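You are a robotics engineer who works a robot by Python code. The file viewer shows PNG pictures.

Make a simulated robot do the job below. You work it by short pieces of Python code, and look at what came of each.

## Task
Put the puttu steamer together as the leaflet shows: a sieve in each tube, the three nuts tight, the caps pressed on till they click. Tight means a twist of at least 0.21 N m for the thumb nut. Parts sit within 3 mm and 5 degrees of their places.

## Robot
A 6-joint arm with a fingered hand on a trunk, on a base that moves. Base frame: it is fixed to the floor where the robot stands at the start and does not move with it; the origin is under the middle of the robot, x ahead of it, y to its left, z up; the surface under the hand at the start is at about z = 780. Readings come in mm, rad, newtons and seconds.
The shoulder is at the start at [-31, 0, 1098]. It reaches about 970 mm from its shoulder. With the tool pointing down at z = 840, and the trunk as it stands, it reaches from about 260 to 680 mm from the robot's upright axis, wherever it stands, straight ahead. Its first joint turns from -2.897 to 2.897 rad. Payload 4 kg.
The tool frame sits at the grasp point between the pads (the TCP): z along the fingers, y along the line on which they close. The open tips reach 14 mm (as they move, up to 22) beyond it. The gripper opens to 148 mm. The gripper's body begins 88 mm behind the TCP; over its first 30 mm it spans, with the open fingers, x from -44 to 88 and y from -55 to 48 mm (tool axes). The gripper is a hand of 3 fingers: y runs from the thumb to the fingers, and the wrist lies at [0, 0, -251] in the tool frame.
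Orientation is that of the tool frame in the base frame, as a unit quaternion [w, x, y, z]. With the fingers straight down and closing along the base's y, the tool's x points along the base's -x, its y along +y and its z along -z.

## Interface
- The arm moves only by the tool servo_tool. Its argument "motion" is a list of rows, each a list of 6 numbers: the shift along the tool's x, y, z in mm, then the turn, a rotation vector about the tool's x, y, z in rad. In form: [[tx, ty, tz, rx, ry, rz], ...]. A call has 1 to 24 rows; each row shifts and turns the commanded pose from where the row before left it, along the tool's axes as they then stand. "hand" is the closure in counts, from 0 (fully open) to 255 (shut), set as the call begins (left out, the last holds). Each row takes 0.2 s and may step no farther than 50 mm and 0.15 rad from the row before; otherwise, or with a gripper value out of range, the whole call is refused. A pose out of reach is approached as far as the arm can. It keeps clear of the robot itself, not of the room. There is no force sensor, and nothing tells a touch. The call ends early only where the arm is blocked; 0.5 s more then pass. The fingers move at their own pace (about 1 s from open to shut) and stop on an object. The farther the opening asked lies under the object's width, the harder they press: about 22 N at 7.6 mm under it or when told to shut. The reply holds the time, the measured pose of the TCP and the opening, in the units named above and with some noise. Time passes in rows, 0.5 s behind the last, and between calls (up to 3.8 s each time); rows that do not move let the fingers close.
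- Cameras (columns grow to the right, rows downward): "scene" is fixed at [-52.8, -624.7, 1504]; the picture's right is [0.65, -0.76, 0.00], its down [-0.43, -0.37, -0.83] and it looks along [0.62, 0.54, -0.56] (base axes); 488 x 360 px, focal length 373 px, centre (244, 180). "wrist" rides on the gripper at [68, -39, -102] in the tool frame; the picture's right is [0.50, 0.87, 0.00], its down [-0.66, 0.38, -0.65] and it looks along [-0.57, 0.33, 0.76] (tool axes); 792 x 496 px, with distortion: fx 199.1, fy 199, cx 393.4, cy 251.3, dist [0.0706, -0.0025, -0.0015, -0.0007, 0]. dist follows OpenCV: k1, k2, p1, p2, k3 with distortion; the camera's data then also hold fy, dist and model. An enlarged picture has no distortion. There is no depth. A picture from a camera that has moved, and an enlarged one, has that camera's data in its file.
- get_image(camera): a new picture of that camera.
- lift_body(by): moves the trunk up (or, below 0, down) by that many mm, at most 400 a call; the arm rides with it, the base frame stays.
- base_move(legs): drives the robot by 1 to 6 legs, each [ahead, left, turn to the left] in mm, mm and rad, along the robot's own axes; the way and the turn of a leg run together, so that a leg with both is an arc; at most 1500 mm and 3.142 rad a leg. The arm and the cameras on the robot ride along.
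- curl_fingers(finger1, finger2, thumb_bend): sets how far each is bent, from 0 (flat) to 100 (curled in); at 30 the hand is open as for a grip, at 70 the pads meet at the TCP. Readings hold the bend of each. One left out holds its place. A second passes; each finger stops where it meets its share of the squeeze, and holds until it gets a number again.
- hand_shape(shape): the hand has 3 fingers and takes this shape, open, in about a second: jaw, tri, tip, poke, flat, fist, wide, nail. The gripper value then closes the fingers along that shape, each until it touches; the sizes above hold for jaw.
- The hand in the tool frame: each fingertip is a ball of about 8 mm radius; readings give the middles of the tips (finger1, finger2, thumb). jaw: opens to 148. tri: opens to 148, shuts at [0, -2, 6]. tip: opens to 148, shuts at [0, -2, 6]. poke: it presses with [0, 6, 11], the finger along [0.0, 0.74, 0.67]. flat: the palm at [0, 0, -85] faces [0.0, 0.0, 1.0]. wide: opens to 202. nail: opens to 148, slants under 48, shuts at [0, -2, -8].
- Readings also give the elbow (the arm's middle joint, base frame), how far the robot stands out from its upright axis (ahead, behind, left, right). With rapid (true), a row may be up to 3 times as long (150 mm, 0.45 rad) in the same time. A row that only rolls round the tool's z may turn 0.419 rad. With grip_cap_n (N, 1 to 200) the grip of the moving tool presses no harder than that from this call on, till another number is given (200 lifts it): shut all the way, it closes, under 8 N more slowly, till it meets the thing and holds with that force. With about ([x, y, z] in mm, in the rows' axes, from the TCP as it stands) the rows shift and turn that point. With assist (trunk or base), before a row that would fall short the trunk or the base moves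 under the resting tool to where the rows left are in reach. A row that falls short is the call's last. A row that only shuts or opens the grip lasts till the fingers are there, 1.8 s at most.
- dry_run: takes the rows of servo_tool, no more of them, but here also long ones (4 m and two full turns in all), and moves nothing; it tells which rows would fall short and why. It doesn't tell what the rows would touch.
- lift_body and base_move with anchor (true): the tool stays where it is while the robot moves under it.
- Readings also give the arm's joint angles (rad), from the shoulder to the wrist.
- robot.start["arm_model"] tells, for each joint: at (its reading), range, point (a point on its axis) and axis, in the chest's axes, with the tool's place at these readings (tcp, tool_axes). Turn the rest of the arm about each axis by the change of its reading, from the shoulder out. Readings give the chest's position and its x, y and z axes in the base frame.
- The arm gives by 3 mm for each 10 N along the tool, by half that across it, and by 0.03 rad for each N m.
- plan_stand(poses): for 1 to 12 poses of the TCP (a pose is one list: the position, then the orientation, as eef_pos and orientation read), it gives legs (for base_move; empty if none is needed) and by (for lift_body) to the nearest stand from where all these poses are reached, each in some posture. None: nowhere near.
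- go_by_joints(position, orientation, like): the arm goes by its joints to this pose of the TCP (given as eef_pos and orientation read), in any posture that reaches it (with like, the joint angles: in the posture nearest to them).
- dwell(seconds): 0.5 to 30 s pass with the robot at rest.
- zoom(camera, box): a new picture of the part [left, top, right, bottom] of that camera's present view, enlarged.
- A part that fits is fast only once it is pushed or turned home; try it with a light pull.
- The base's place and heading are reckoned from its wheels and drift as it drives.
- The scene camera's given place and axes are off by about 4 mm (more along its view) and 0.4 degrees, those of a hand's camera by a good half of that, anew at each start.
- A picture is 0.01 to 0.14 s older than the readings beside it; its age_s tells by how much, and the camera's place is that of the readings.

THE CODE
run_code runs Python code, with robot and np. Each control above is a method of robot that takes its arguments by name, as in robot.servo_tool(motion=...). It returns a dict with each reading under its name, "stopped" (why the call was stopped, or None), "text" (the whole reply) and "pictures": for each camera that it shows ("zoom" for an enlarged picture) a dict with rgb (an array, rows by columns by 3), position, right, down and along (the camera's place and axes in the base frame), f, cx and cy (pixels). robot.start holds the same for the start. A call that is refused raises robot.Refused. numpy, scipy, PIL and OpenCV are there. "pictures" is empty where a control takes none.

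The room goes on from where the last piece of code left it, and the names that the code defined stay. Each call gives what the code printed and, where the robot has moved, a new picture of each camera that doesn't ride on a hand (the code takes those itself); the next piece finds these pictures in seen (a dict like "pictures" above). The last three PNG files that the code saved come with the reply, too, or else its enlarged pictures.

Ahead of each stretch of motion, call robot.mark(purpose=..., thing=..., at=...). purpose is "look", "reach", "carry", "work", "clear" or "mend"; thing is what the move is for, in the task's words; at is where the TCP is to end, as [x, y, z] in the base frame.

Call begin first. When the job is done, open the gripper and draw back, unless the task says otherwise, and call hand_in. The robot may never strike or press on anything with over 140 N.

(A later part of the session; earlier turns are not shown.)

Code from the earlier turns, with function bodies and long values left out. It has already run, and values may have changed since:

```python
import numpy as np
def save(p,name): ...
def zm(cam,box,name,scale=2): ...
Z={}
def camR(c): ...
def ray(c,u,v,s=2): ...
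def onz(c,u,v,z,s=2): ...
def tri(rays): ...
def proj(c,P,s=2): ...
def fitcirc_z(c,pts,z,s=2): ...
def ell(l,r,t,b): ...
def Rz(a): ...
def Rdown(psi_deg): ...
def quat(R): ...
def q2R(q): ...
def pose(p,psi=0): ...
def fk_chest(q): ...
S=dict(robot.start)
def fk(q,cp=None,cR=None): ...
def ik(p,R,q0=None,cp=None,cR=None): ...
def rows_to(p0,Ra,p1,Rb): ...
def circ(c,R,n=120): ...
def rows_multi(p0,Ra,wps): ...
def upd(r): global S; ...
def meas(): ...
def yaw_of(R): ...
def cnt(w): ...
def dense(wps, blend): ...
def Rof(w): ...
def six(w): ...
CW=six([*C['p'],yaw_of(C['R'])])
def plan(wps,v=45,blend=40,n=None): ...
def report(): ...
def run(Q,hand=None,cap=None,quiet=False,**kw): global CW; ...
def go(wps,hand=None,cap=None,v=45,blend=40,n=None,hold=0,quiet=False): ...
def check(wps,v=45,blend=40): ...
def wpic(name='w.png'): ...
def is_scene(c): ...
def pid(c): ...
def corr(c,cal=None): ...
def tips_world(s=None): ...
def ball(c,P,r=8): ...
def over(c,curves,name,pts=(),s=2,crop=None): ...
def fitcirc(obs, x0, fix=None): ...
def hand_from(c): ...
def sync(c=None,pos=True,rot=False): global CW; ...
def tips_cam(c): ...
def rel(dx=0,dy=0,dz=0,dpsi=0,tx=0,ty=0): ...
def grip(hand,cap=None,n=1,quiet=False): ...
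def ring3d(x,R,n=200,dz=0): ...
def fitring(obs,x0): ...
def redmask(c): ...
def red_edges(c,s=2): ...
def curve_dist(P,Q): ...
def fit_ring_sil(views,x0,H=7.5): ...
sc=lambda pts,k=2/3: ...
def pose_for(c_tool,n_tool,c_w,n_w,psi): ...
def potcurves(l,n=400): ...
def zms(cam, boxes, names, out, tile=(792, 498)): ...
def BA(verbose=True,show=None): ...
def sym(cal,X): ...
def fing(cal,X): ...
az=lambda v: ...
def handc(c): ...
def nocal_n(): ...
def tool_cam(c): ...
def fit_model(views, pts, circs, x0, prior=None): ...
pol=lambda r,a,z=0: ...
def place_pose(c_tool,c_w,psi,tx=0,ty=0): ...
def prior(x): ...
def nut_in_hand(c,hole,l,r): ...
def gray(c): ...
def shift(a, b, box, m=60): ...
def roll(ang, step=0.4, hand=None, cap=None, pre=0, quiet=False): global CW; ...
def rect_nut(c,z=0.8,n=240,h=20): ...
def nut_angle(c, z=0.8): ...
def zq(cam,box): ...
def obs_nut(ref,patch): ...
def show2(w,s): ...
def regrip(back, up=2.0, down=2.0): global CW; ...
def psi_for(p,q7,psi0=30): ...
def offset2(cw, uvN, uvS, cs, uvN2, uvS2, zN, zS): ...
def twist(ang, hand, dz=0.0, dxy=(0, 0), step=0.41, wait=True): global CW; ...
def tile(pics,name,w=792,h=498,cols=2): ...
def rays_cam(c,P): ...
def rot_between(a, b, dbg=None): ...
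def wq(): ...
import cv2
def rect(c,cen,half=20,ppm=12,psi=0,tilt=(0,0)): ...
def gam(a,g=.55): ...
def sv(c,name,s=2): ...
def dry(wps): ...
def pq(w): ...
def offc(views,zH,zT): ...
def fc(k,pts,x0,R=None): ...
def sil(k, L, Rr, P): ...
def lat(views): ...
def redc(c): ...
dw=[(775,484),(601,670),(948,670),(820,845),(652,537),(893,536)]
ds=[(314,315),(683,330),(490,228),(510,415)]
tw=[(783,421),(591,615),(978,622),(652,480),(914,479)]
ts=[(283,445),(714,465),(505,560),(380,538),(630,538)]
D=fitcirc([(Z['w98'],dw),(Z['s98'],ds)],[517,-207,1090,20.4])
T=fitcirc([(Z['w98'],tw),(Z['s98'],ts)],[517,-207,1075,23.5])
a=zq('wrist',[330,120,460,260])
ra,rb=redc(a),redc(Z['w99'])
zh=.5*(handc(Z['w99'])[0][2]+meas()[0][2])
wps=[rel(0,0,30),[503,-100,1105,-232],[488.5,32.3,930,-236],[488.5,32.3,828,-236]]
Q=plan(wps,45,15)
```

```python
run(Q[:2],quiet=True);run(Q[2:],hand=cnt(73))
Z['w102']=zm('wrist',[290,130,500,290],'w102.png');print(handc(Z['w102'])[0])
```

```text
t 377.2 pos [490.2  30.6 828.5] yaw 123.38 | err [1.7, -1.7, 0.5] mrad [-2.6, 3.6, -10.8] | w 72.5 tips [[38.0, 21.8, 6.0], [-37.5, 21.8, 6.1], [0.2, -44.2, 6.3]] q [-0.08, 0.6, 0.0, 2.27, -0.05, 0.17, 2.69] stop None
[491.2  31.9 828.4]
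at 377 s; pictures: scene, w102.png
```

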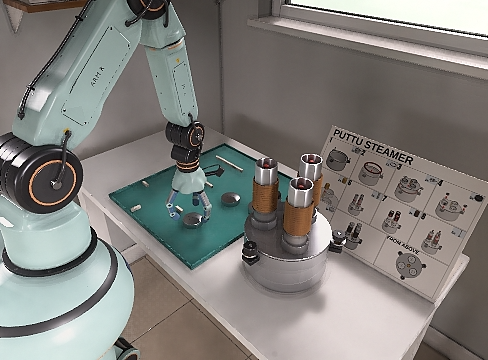

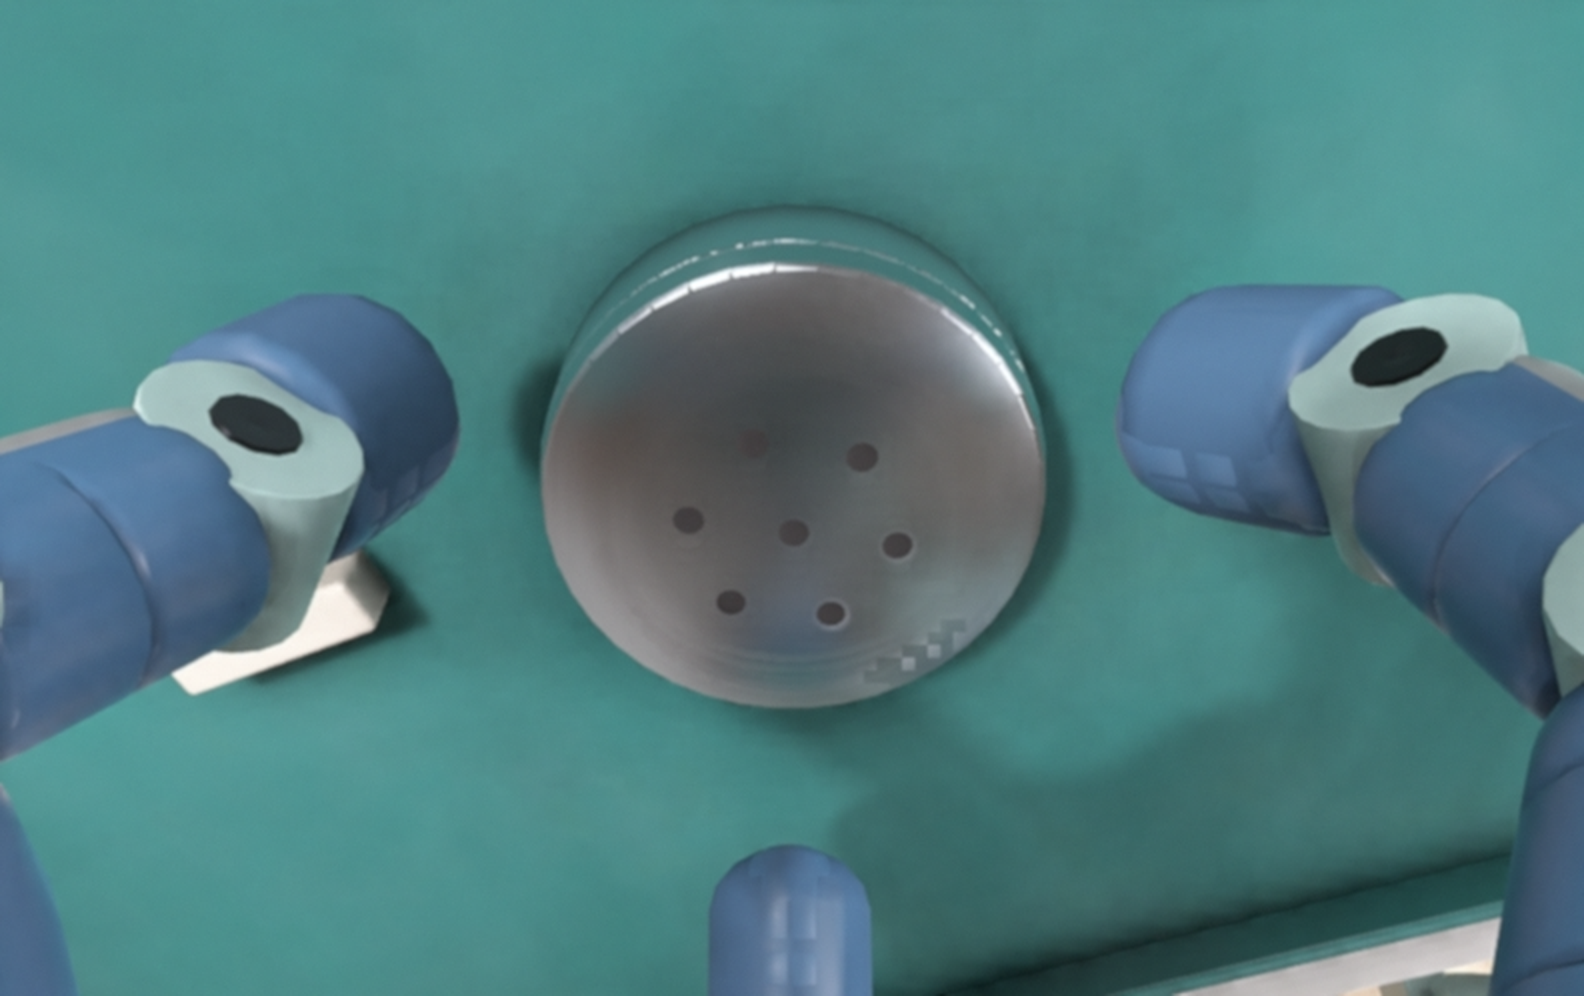

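```python
ph,Rh=handc(Z['w102']);zh=.5*(ph[2]+meas()[0][2])
print(tri([ray(corr(Z['w102']),794,533),ray(corr(Z['caps']),407,321)]))
T=fc('w102',[(545,485),(1042,485),(794,266),(794,707),(620,333),(968,328)],[0,0,802.2]);print(T,ph)
d=T[0][:2]-ph[:2];print(d)
check([rel(d[0],d[1],-8),rel(d[0],d[1],802.3-zh)],v=16,blend=6)
```

```text
(array([491.1,  31.1, 805.9]), [0.21, 0.21])
(array([491.1,  31.2, 802.2,  28.6]), 0.1) [491.2  31.9 828.4]
[-0.1 -0.7]
2 rows
every row is in reach
at 377 s; pictures: scene
```

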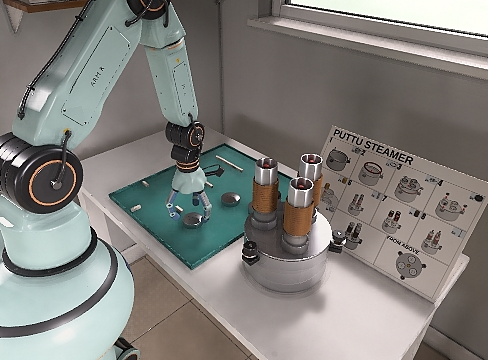

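```python
go([rel(d[0],d[1],-8),rel(d[0],d[1],801.8-zh)],v=12,blend=6,quiet=True)
grip(255)
Z['w103']=zm('wrist',[310,150,480,290],'w103.png');Z['s103']=zm('scene',[172,196,220,236],'s103.png');print(handc(Z['w103'])[0])
```

```text
t 379.5 pos [489.2  30.  801.4] yaw 123.38 | err [0.76, -1.55, 0.03] mrad [-1.8, 0.9, -10.8] | w 53.5 tips [[30.6, 17.5, 5.1], [-28.6, 18.1, 5.1], [0.0, -34.6, 4.8]] q [-0.08, 0.68, 0.0, 2.25, -0.08, 0.11, 2.71] stop None
[490.5  30.6 802.4]
at 380 s; pictures: scene, w103.png, s103.png
```

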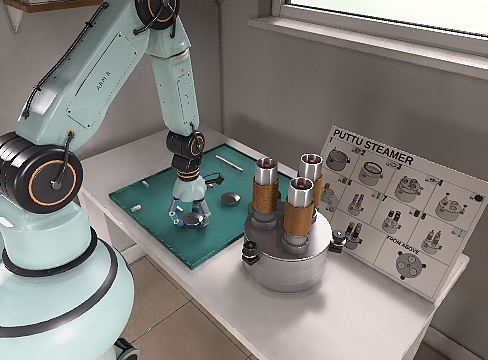

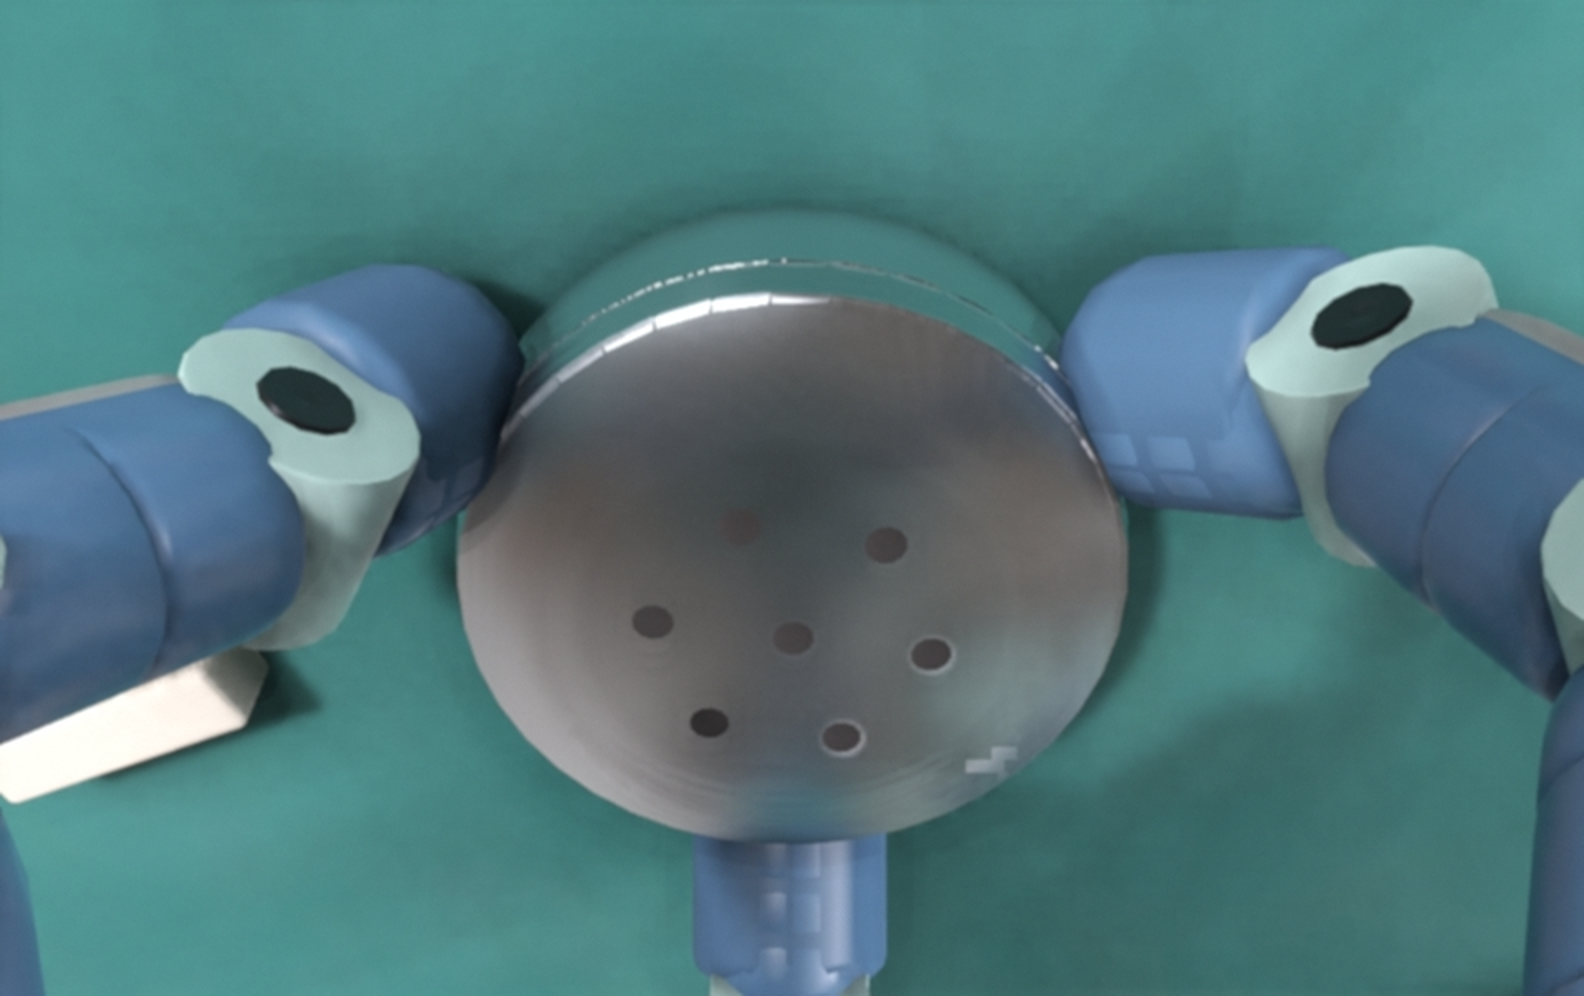

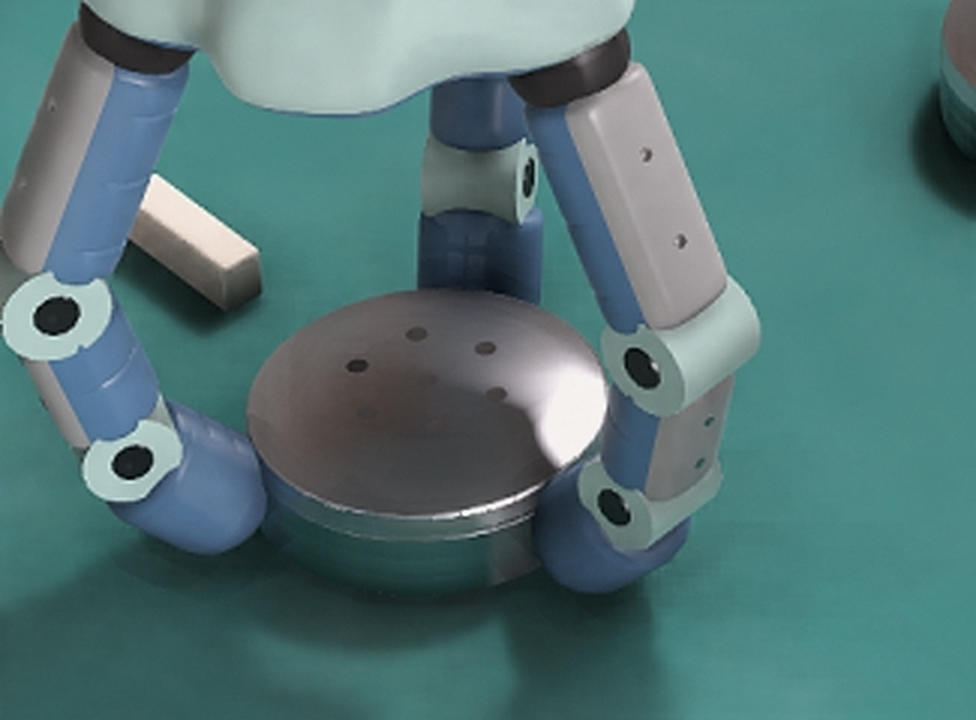

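```python
robot.mark(purpose='carry',thing='cap',at=[500,-310,1081])
wps=[[CW[0],CW[1],880,-236],[496,-85,1126,-240],[500.5,-308.3,1124,-244],[500.5,-308.3,1105,-244]]
check(wps,blend=35);go(wps,blend=35,v=42)
Z['w104']=zm('wrist',[320,140,470,280],'w104.png');Z['s104']=zm('scene',[278,156,326,200],'s104.png');print(handc(Z['w104'])[0])
```

```text
15 rows
every row is in reach
t 383.2 pos [ 498.8 -310.7 1104.9] yaw 115.48 | err [-1.7, -2.4, -0.1] mrad [-1.7, 1.1, -9.1] | w 53.5 tips [[30.6, 17.5, 5.1], [-28.6, 18.1, 5.1], [-0.5, -33.0, 4.8]] q [0.72, 0.28, 0.0, 1.73, 0.07, 1.06, 1.94] stop None
[ 497.8 -309.4 1105.2]
at 383 s; pictures: scene, w104.png, s104.png
```

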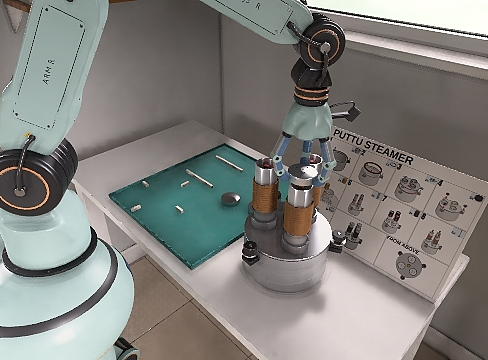

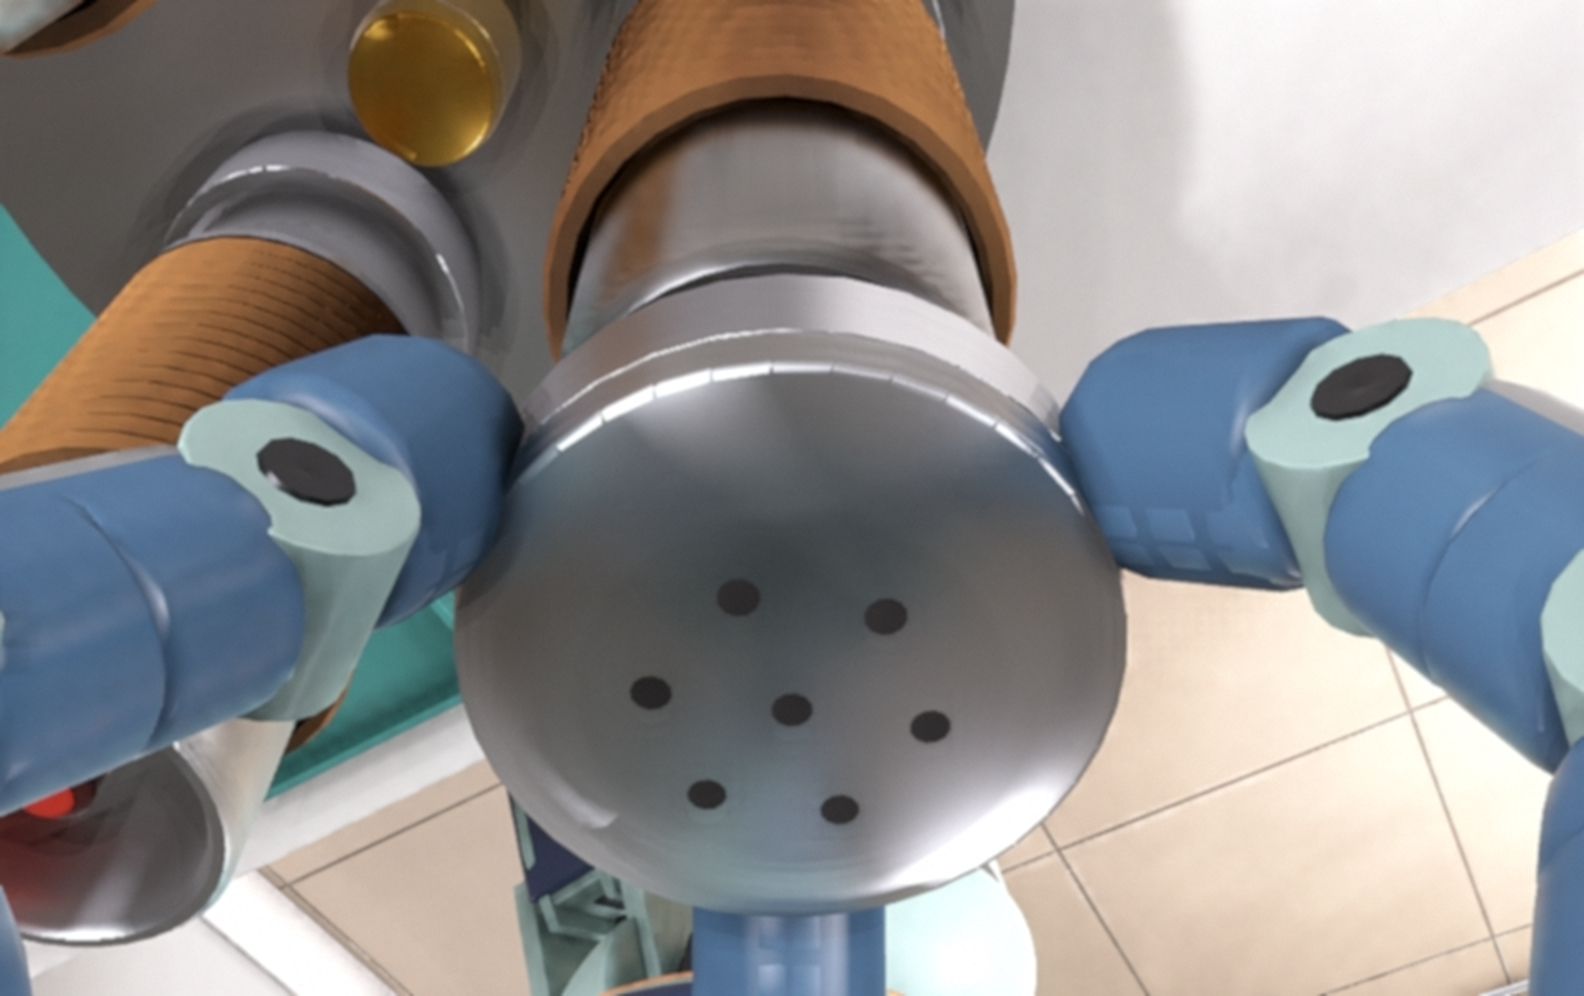

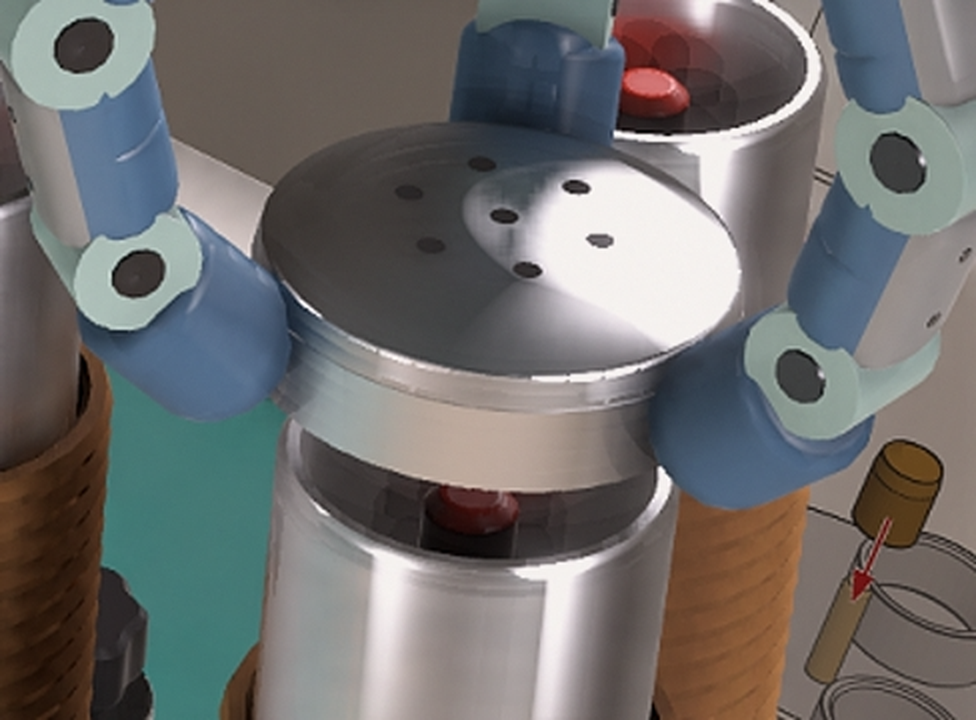

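```python
P=[500,-309.5]
Cc,e=tri([ray(corr(Z['w104']),791,709),ray(corr(Z['s104']),504,216)]);print(Cc,e)
Hw=onz(corr(Z['w104']),791,709,Cc[2]);Hs=onz(corr(Z['s104']),504,216,Cc[2])
Tw=sil('w104',[(576,290),(566,340)],[(980,280),(992,330)],P);Ts=sil('s104',[(274,470),(255,700)],[(676,520),(655,700)],P);print(Tw,Ts)
mv=lat([('w104',Hw,Tw[0]),('s104',Hs,Ts[0])])
print('rim',fc('w104',[(775,264),(700,278),(640,305)],[0,0,1075.5],23.5),fc('s104',[(287,440),(672,480),(510,565),(390,545),(610,545)],[0,0,1075.5]))
zb=Cc[2]-19.9
print('bottom',fc('w104',[(790,273),(680,290),(590,335),(900,290),(1000,340)],[0,0,zb],29.2),fc('s104',[(275,402),(350,453),(450,483),(550,491),(640,478)],[0,0,zb],29.2))
print('edge',fc('w104',[(457,630),(1125,630),(790,368),(790,913)],[0,0,zb+16.2]),fc('s104',[(259,228),(740,278),(540,378),(460,122),(380,352)],[0,0,zb+16.2]))
```

```text
[ 498.6 -310.2 1111.1] [0.11, 0.11]
(array([ 499.7, -310. ]), np.float64(24.753315723908162)) (array([ 500.2, -309.8]), np.float64(24.98331849979871))
w104 [ 498.5 -310. ] [ 499.7 -310. ] across -0.72
s104 [ 498.5 -310.3] [ 500.2 -309.8] across -0.44
move [1.1 0.1]
rim (array([ 499.6, -309.6, 1075.5,   23.5]), 0.1) (array([ 499.8, -309.9, 1075.5,   23.7]), 0.1)
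bottom (array([ 498.8, -310.3, 1091.2,   29.2]), 0.1) (array([ 498.5, -311. , 1091.2,   29.2]), 0.5)
edge (array([ 498.6, -310.1, 1107.4,   28.6]), 0.0) (array([ 497.5, -310.6, 1107.4,   28.8]), 0.1)
at 383 s; pictures: none, as the robot has not moved
```

```python
def holes(c,uv,r=22):
    # refine dark hole centres (scale-2 pixels)
    G=cv2.resize(gray(c).astype(np.float32),None,fx=2,fy=2,interpolation=cv2.INTER_CUBIC);u,v=uv
    for _ in range(4):
        W=G[int(v)-r:int(v)+r+1,int(u)-r:int(u)+r+1];w=np.clip(np.percentile(W,75)-W-0.35*(np.percentile(W,75)-W.min()),0,None)
        yy,xx=np.mgrid[-r:r+1,-r:r+1];u=int(u)+(w*xx).sum()/w.sum();v=int(v)+(w*yy).sum()/w.sum()
    return np.array([u+.5,v+.5])
z0=CW[2]
go([rel(1.2,.3,-5),rel(1.2,.3,-27)],v=8,blend=3)
Z['w105']=zm('wrist',[320,140,470,280],'w105.png');Z['s105']=zm('scene',[278,156,326,200],'s105.png');print(handc(Z['w105'])[0])
print(holes(Z['w104'],(791,709),30),holes(Z['w105'],(791,709),30))
```

```text
t 384.5 pos [ 500.5 -309.4 1077.9] yaw 115.48 | err [-1.2, -1.4, -0.1] mrad [-1.7, 1.1, -9.1] | w 53.5 tips [[28.1, 16.7, 4.6], [-28.6, 18.1, 5.1], [-0.5, -33.0, 4.8]] q [0.72, 0.31, 0.0, 1.76, 0.07, 1.0, 1.94] stop None
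[ 500.6 -309.5 1077.9]
[792.1 709.6] [792.8 710.9]
at 384 s; pictures: scene, w105.png, s105.png
```

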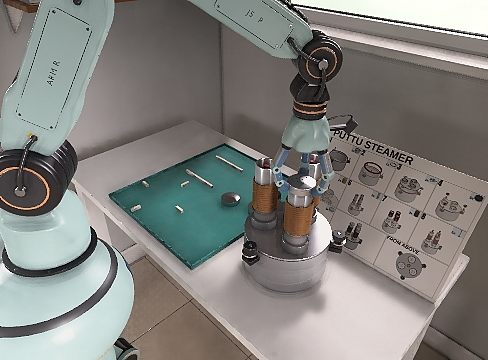

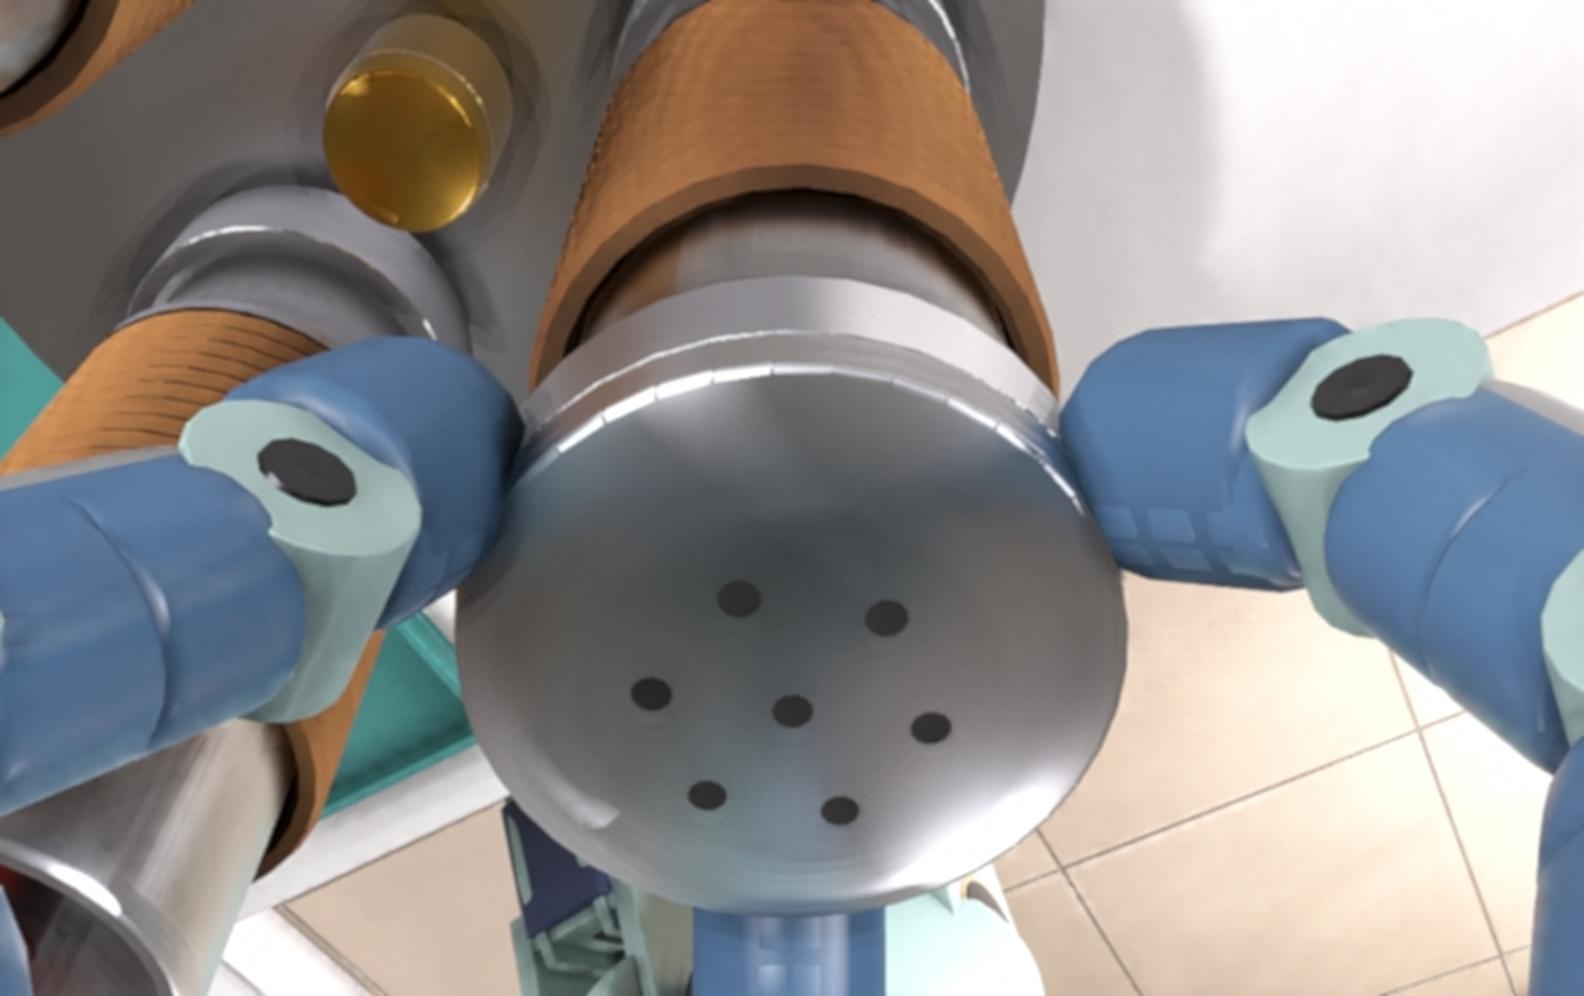

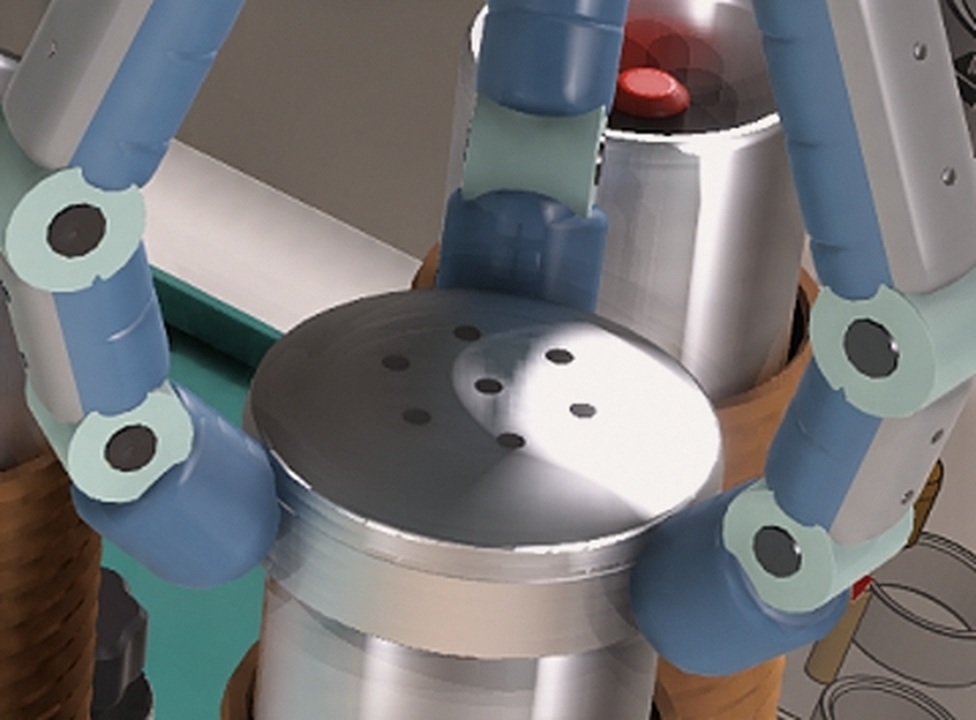

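```python
BOXC=[278,156,326,200]
def capz(c,uv,xy):
    h=holes(c,uv,20);o,dv=ray(corr(c),*h);t=((np.array(xy)-o[:2])@dv[:2])/(dv[:2]@dv[:2]);return h,round(float((o+t*dv)[2]),2)
print(capz(Z['s104'],(504,216),[498.6,-310.2]),capz(Z['s105'],(488,386),[499.9,-309.9]))
robot.mark(purpose='work',thing='cap',at=[500,-310,1076])
go([rel(0,0,-7)],v=4)
Z['w106']=zq('wrist',[320,140,470,280]);Z['s106']=zm('scene',BOXC,'s106.png')
print(capz(Z['s106'],(488,392),[499.9,-309.9]),holes(Z['w106'],(792,715),30),handc(Z['w106'])[0])
```

```text
(array([506.1, 212.8]), 1111.54) (array([491.1, 382.7]), 1086.12)
t 385.2 pos [ 499.5 -310.3 1076.8] yaw 115.42 | err [-2.2, -2.3, 5.8] mrad [-6.6, -3.0, -10.2] | w 53.6 tips [[29.6, 17.7, 4.8], [-28.6, 18.1, 5.1], [-0.5, -33.0, 4.8]] q [0.72, 0.31, 0.0, 1.77, 0.07, 0.99, 1.94] stop None
(array([484.9, 400.5]), 1083.41) [796.2 718.8] [ 501.6 -308.4 1075.7]
at 385 s; pictures: scene, s106.png
```

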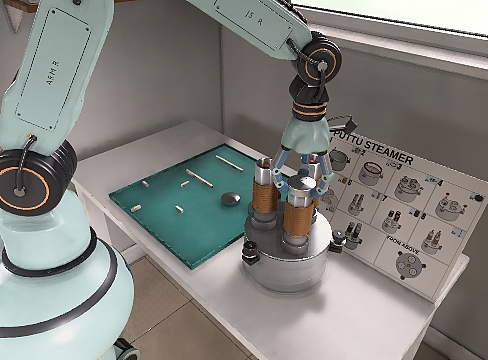

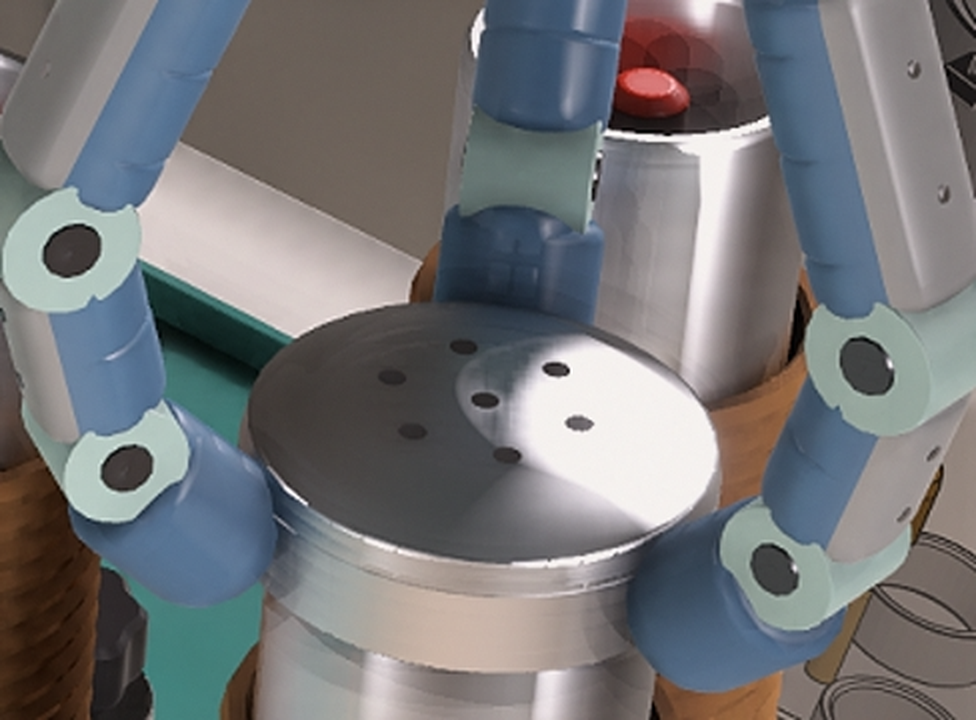

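```python
go([rel(0,0,-5.5)],v=4)
Z['w107']=zq('wrist',[320,140,470,280]);Z['s107']=zm('scene',BOXC,'s107.png')
print(capz(Z['s107'],(485,402),[499.9,-309.9]),holes(Z['w107'],(796,724),30),handc(Z['w107'])[0])
Z['s107b']=zq('scene',[268,170,328,256])
```

```text
t 385.7 pos [ 499.6 -310.8 1075.2] yaw 115.48 | err [-2.1, -2.8, 9.7] mrad [-10.4, -5.3, -9.1] | w 54.4 tips [[29.6, 17.7, 4.8], [-27.7, 17.9, 4.8], [-0.5, -33.0, 4.8]] q [0.71, 0.31, 0.0, 1.77, 0.07, 0.98, 1.94] stop None
(array([485.2, 400.3]), 1083.44) [798.5 723.9] [ 501.3 -309.4 1077.2]
at 386 s; pictures: scene, s107.png
```

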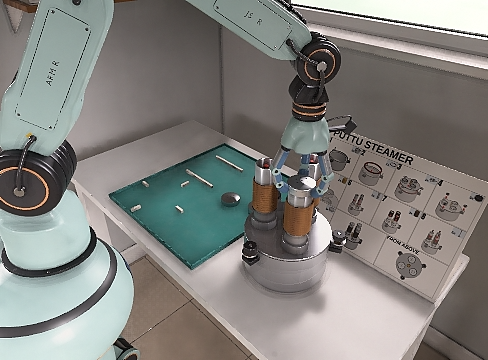

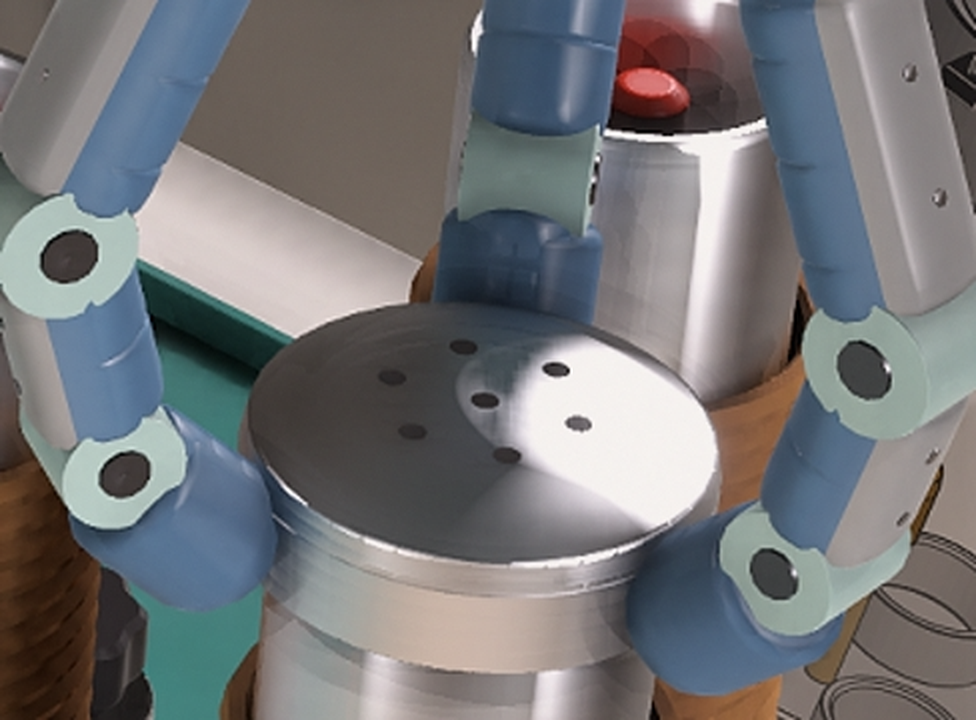

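```python
go([rel(0,0,1081-CW[2])],v=8)
Z['s108']=zm('scene',BOXC,'s108.png');Z['s108b']=zq('scene',[268,170,328,256])
print(capz(Z['s108'],(488,378),[499.9,-309.9]),'sleeve',shift(Z['s107b'],Z['s108b'],(370,470,590,570),m=20),'socket',shift(Z['s107b'],Z['s108b'],(350,620,580,710),m=10))
tile([Z['s107b'],Z['s108b']],'o1.png')
```

```text
t 386.7 pos [ 500.7 -309.6 1082. ] yaw 115.32 | err [-1.0, -1.6, 1.0] mrad [-6.1, 1.5, -11.8] | w 54.1 tips [[29.6, 17.7, 4.8], [-29.1, 17.2, 4.3], [-0.5, -33.0, 4.8]] q [0.72, 0.3, 0.0, 1.76, 0.07, 1.0, 1.95] stop None
(array([491.4, 365. ]), 1088.7) sleeve (array([  1.4, -14.2], dtype=float32), 0.9) socket (array([-0. , -0.1], dtype=float32), 0.98)
at 387 s; pictures: scene, s108.png, o1.png
```

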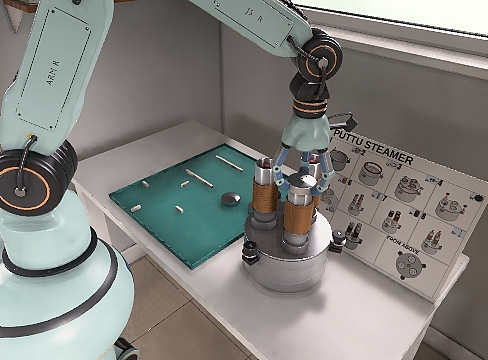

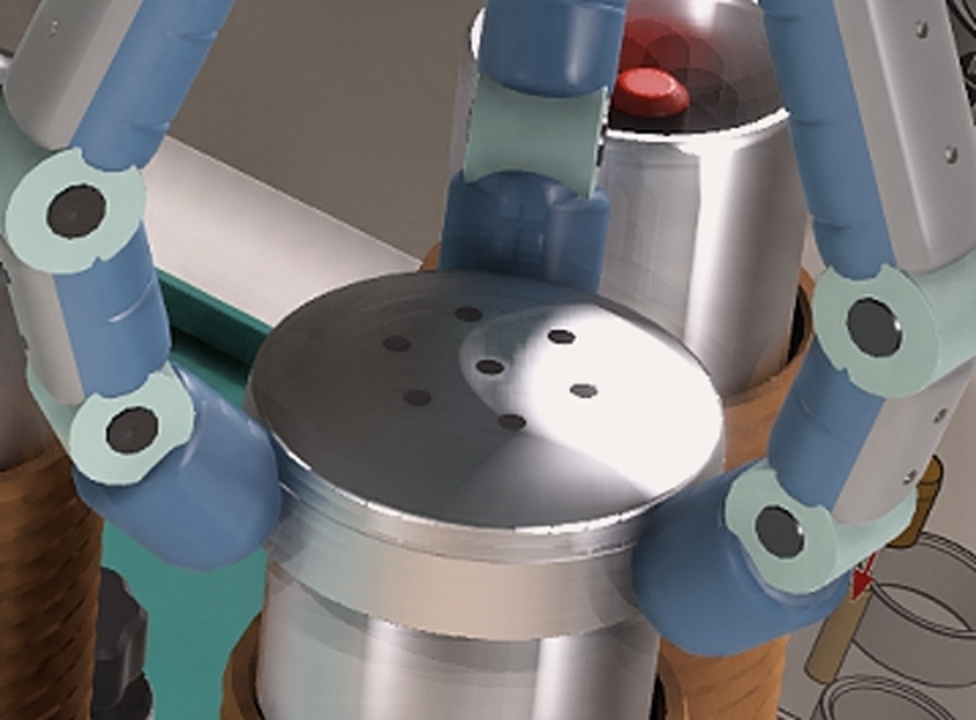

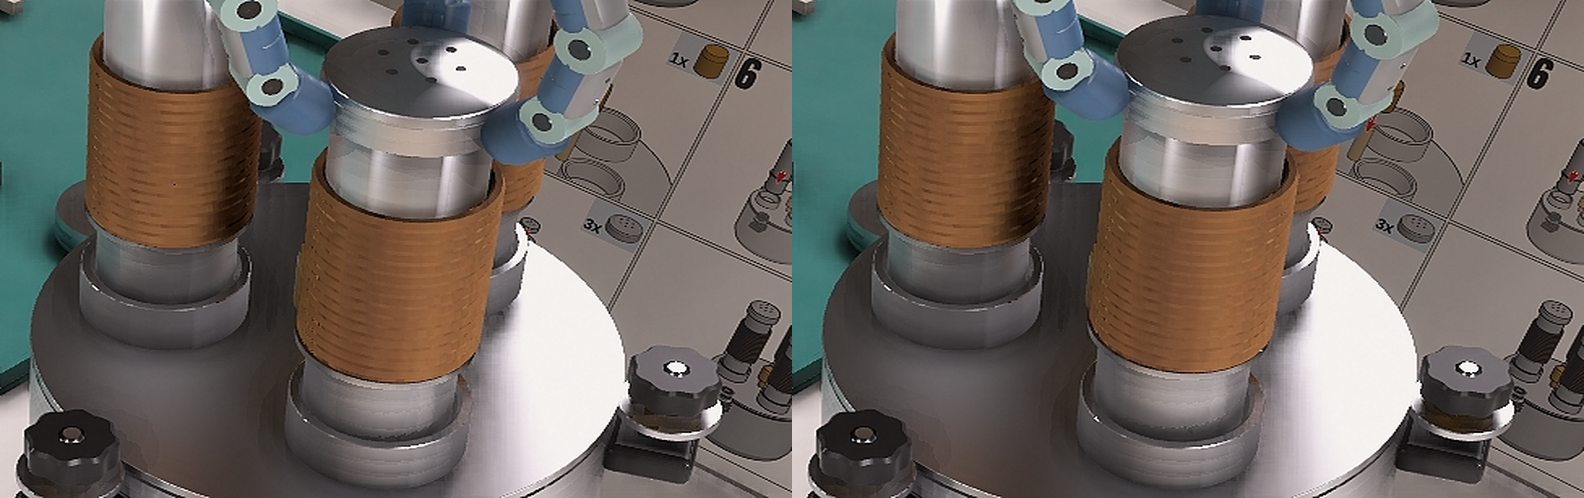

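```python
go([rel(0,0,1072.5-CW[2])],v=8,quiet=True)
robot.mark(purpose='clear',thing='cap',at=[500,-310,1120])
grip(cnt(73),quiet=True)
Z['s109']=zq('scene',BOXC);print(capz(Z['s109'],(485,400),[499.9,-309.9]))
robot.mark(purpose='reach',thing='cap',at=[639.3,17.5,802])
wps=[rel(0,0,50),[590,-105,1118,-240],[637.5,19.5,930,-236],[637.5,19.5,828,-236]]
check(wps,blend=20);Q=plan(wps,45,20);print(np.round(Q[:9,:4]))
```

```text
(array([482.6, 397.8]), 1083.76)
15 rows
every row is in reach
[[ 502. -308. 1094. -244.]
 [ 511. -287. 1122. -244.]
 [ 528. -248. 1121. -243.]
 [ 545. -208. 1120. -242.]
 [ 562. -168. 1119. -241.]
 [ 580. -129. 1119. -240.]
 [ 594.  -94. 1102. -240.]
 [ 603.  -71. 1066. -239.]
 [ 612.  -47. 1031. -238.]]
at 388 s; pictures: scene, 848_zoom.png
```

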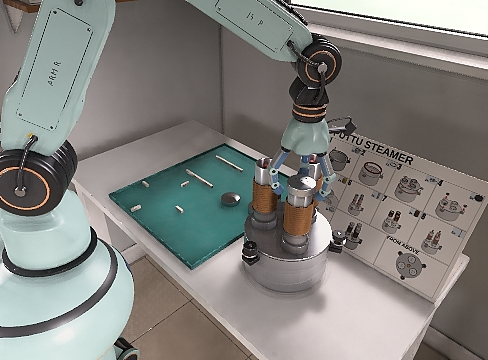

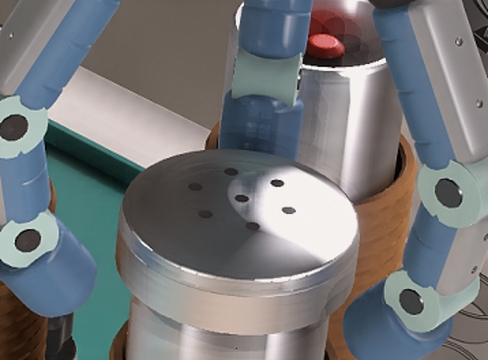

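```python
def away(dz,wps,v=45,blend=20,hand=None):
    # a straight rise first, then the planned way, in one run
    global CW
    keep=CW.copy();top=rel(0,0,dz);CW=top;Q=plan(wps,v,blend);CW=keep
    Q=np.vstack([rel(0,0,dz*.45),top,Q]);return run(Q,hand=hand)
away(42,[[590,-105,1120,-240],[637.5,19.5,930,-236],[637.5,19.5,828,-236]])
Z['w110']=zm('wrist',[290,130,500,290],'w110.png');print(handc(Z['w110'])[0])
```

```text
t 392.0 pos [639.4  16.8 829.1] yaw 123.28 | err [1.9, -2.7, 1.1] mrad [1.9, 3.5, -12.5] | w 72.7 tips [[38.4, 21.6, 5.2], [-39.4, 22.0, 5.6], [-0.2, -45.0, 6.3]] q [-0.03, 0.78, 0.0, 1.75, 0.0, 0.51, 2.59] stop None
[640.3  17.6 828.8]
at 392 s; pictures: scene, w110.png
```

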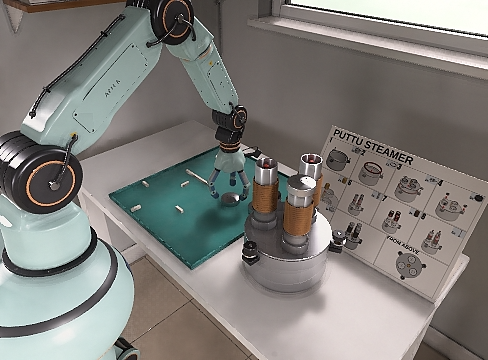

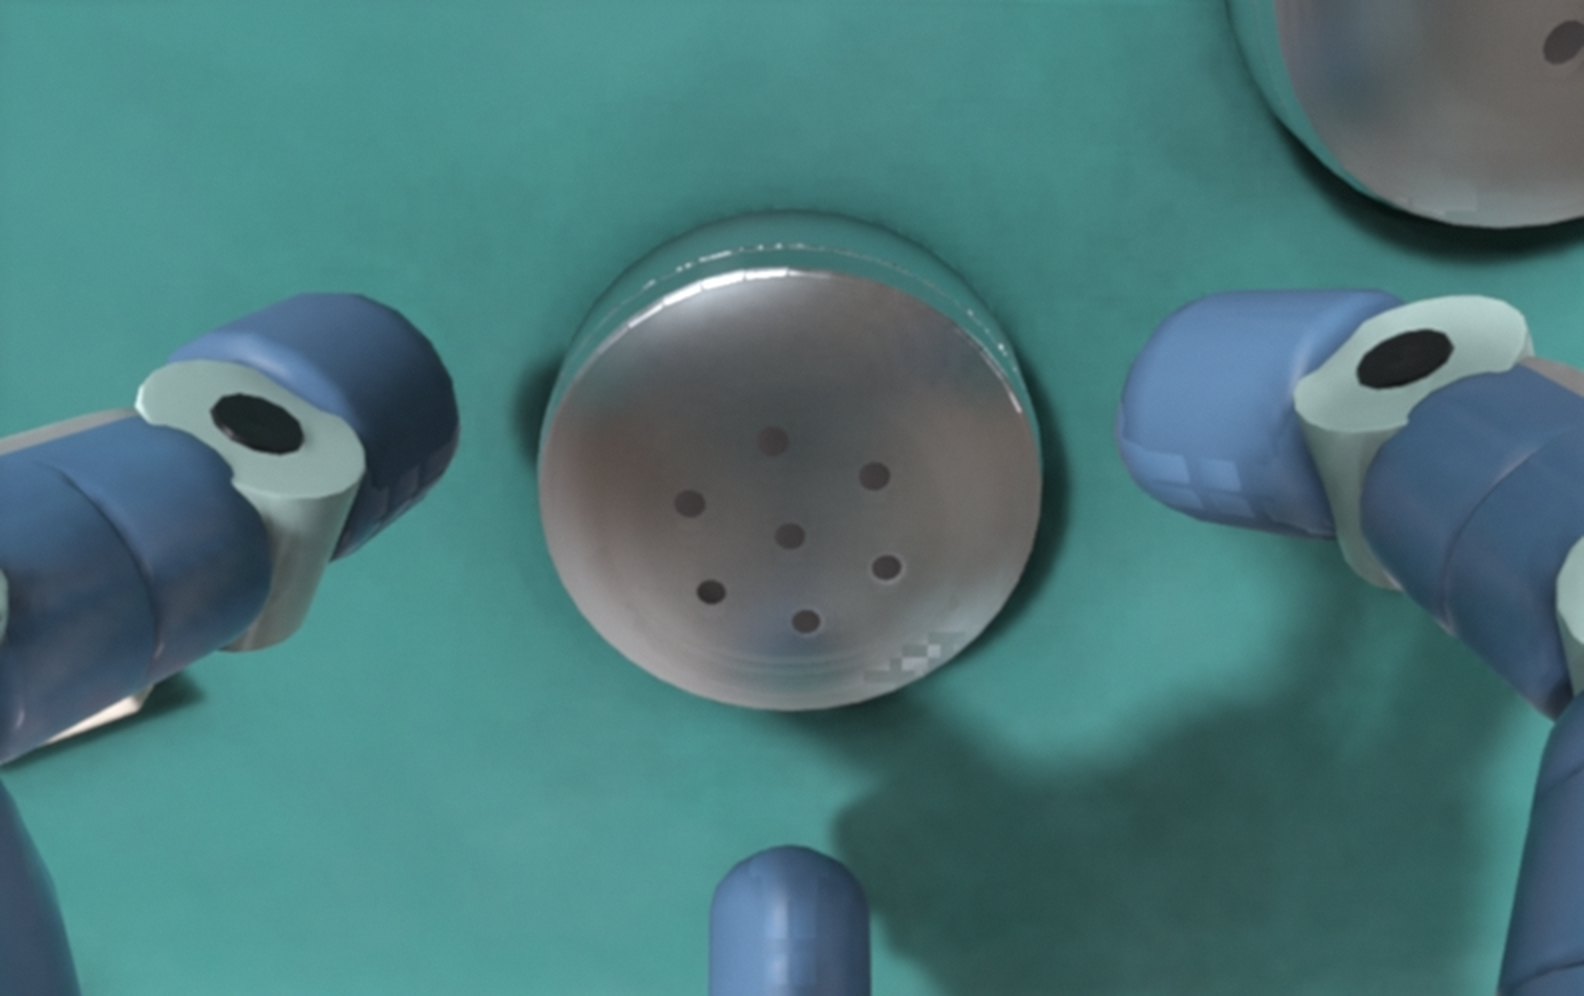

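```python
ph,Rh=handc(Z['w110']);zh=.5*(ph[2]+meas()[0][2])
K=onz(corr(Z['w110']),790,536,805.9+ph[2]-zh);d=K[:2]-ph[:2];print(K,d)
go([rel(d[0],d[1],-8),rel(d[0],d[1],801.8-zh)],v=12,blend=6,quiet=True)
grip(255)
Z['w111']=zq('wrist',[320,140,470,280]);h=holes(Z['w111'],(791,709),30);print(h,handc(Z['w111'])[0])
if abs(S['grip_width']-53.5)<2.5 and np.abs(h-[792,709]).max()<22:
    robot.mark(purpose='carry',thing='cap',at=[516,-207,1076])
    wps=[[CW[0],CW[1],860,-236],[570,-95,1126,-238],[517.5,-205.7,1122,-240],[517.5,-205.7,1105,-240]]
    check(wps,blend=30);go(wps,blend=30,v=42)
    BOXC=[243,136,291,180]
    Z['w112']=zm('wrist',[320,140,470,280],'w112.png');Z['s112']=zm('scene',BOXC,'s112.png');print(handc(Z['w112'])[0])
else: sv(Z['w111'],'w111.png')
```

```text
[639.7  17.7 805.7] [-0.6  0.1]
t 394.6 pos [638.9  17.  802.5] yaw 123.28 | err [2.02, -2.62, 1.63] mrad [3.6, 2.6, -12.5] | w 52.2 tips [[30.5, 17.3, 6.7], [-29.4, 17.5, 6.5], [-0.8, -33.3, 6.4]] q [-0.03, 0.83, 0.0, 1.74, 0.0, 0.47, 2.59] stop None
[800.5 714.5] [639.8  18.1 801.5]
13 rows
every row is in reach
t 397.7 pos [ 517.5 -207.2 1107.3] yaw 119.84 | err [0.0, -1.5, 2.3] mrad [-1.0, -1.7, -2.8] | w 52.2 tips [[29.6, 16.9, 4.7], [-29.1, 17.0, 4.7], [0.1, -32.8, 5.7]] q [0.52, 0.16, 0.0, 1.88, 0.06, 1.02, 2.08] stop None
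[ 517.3 -206.3 1106.7]
at 398 s; pictures: scene, w112.png, s112.png
```

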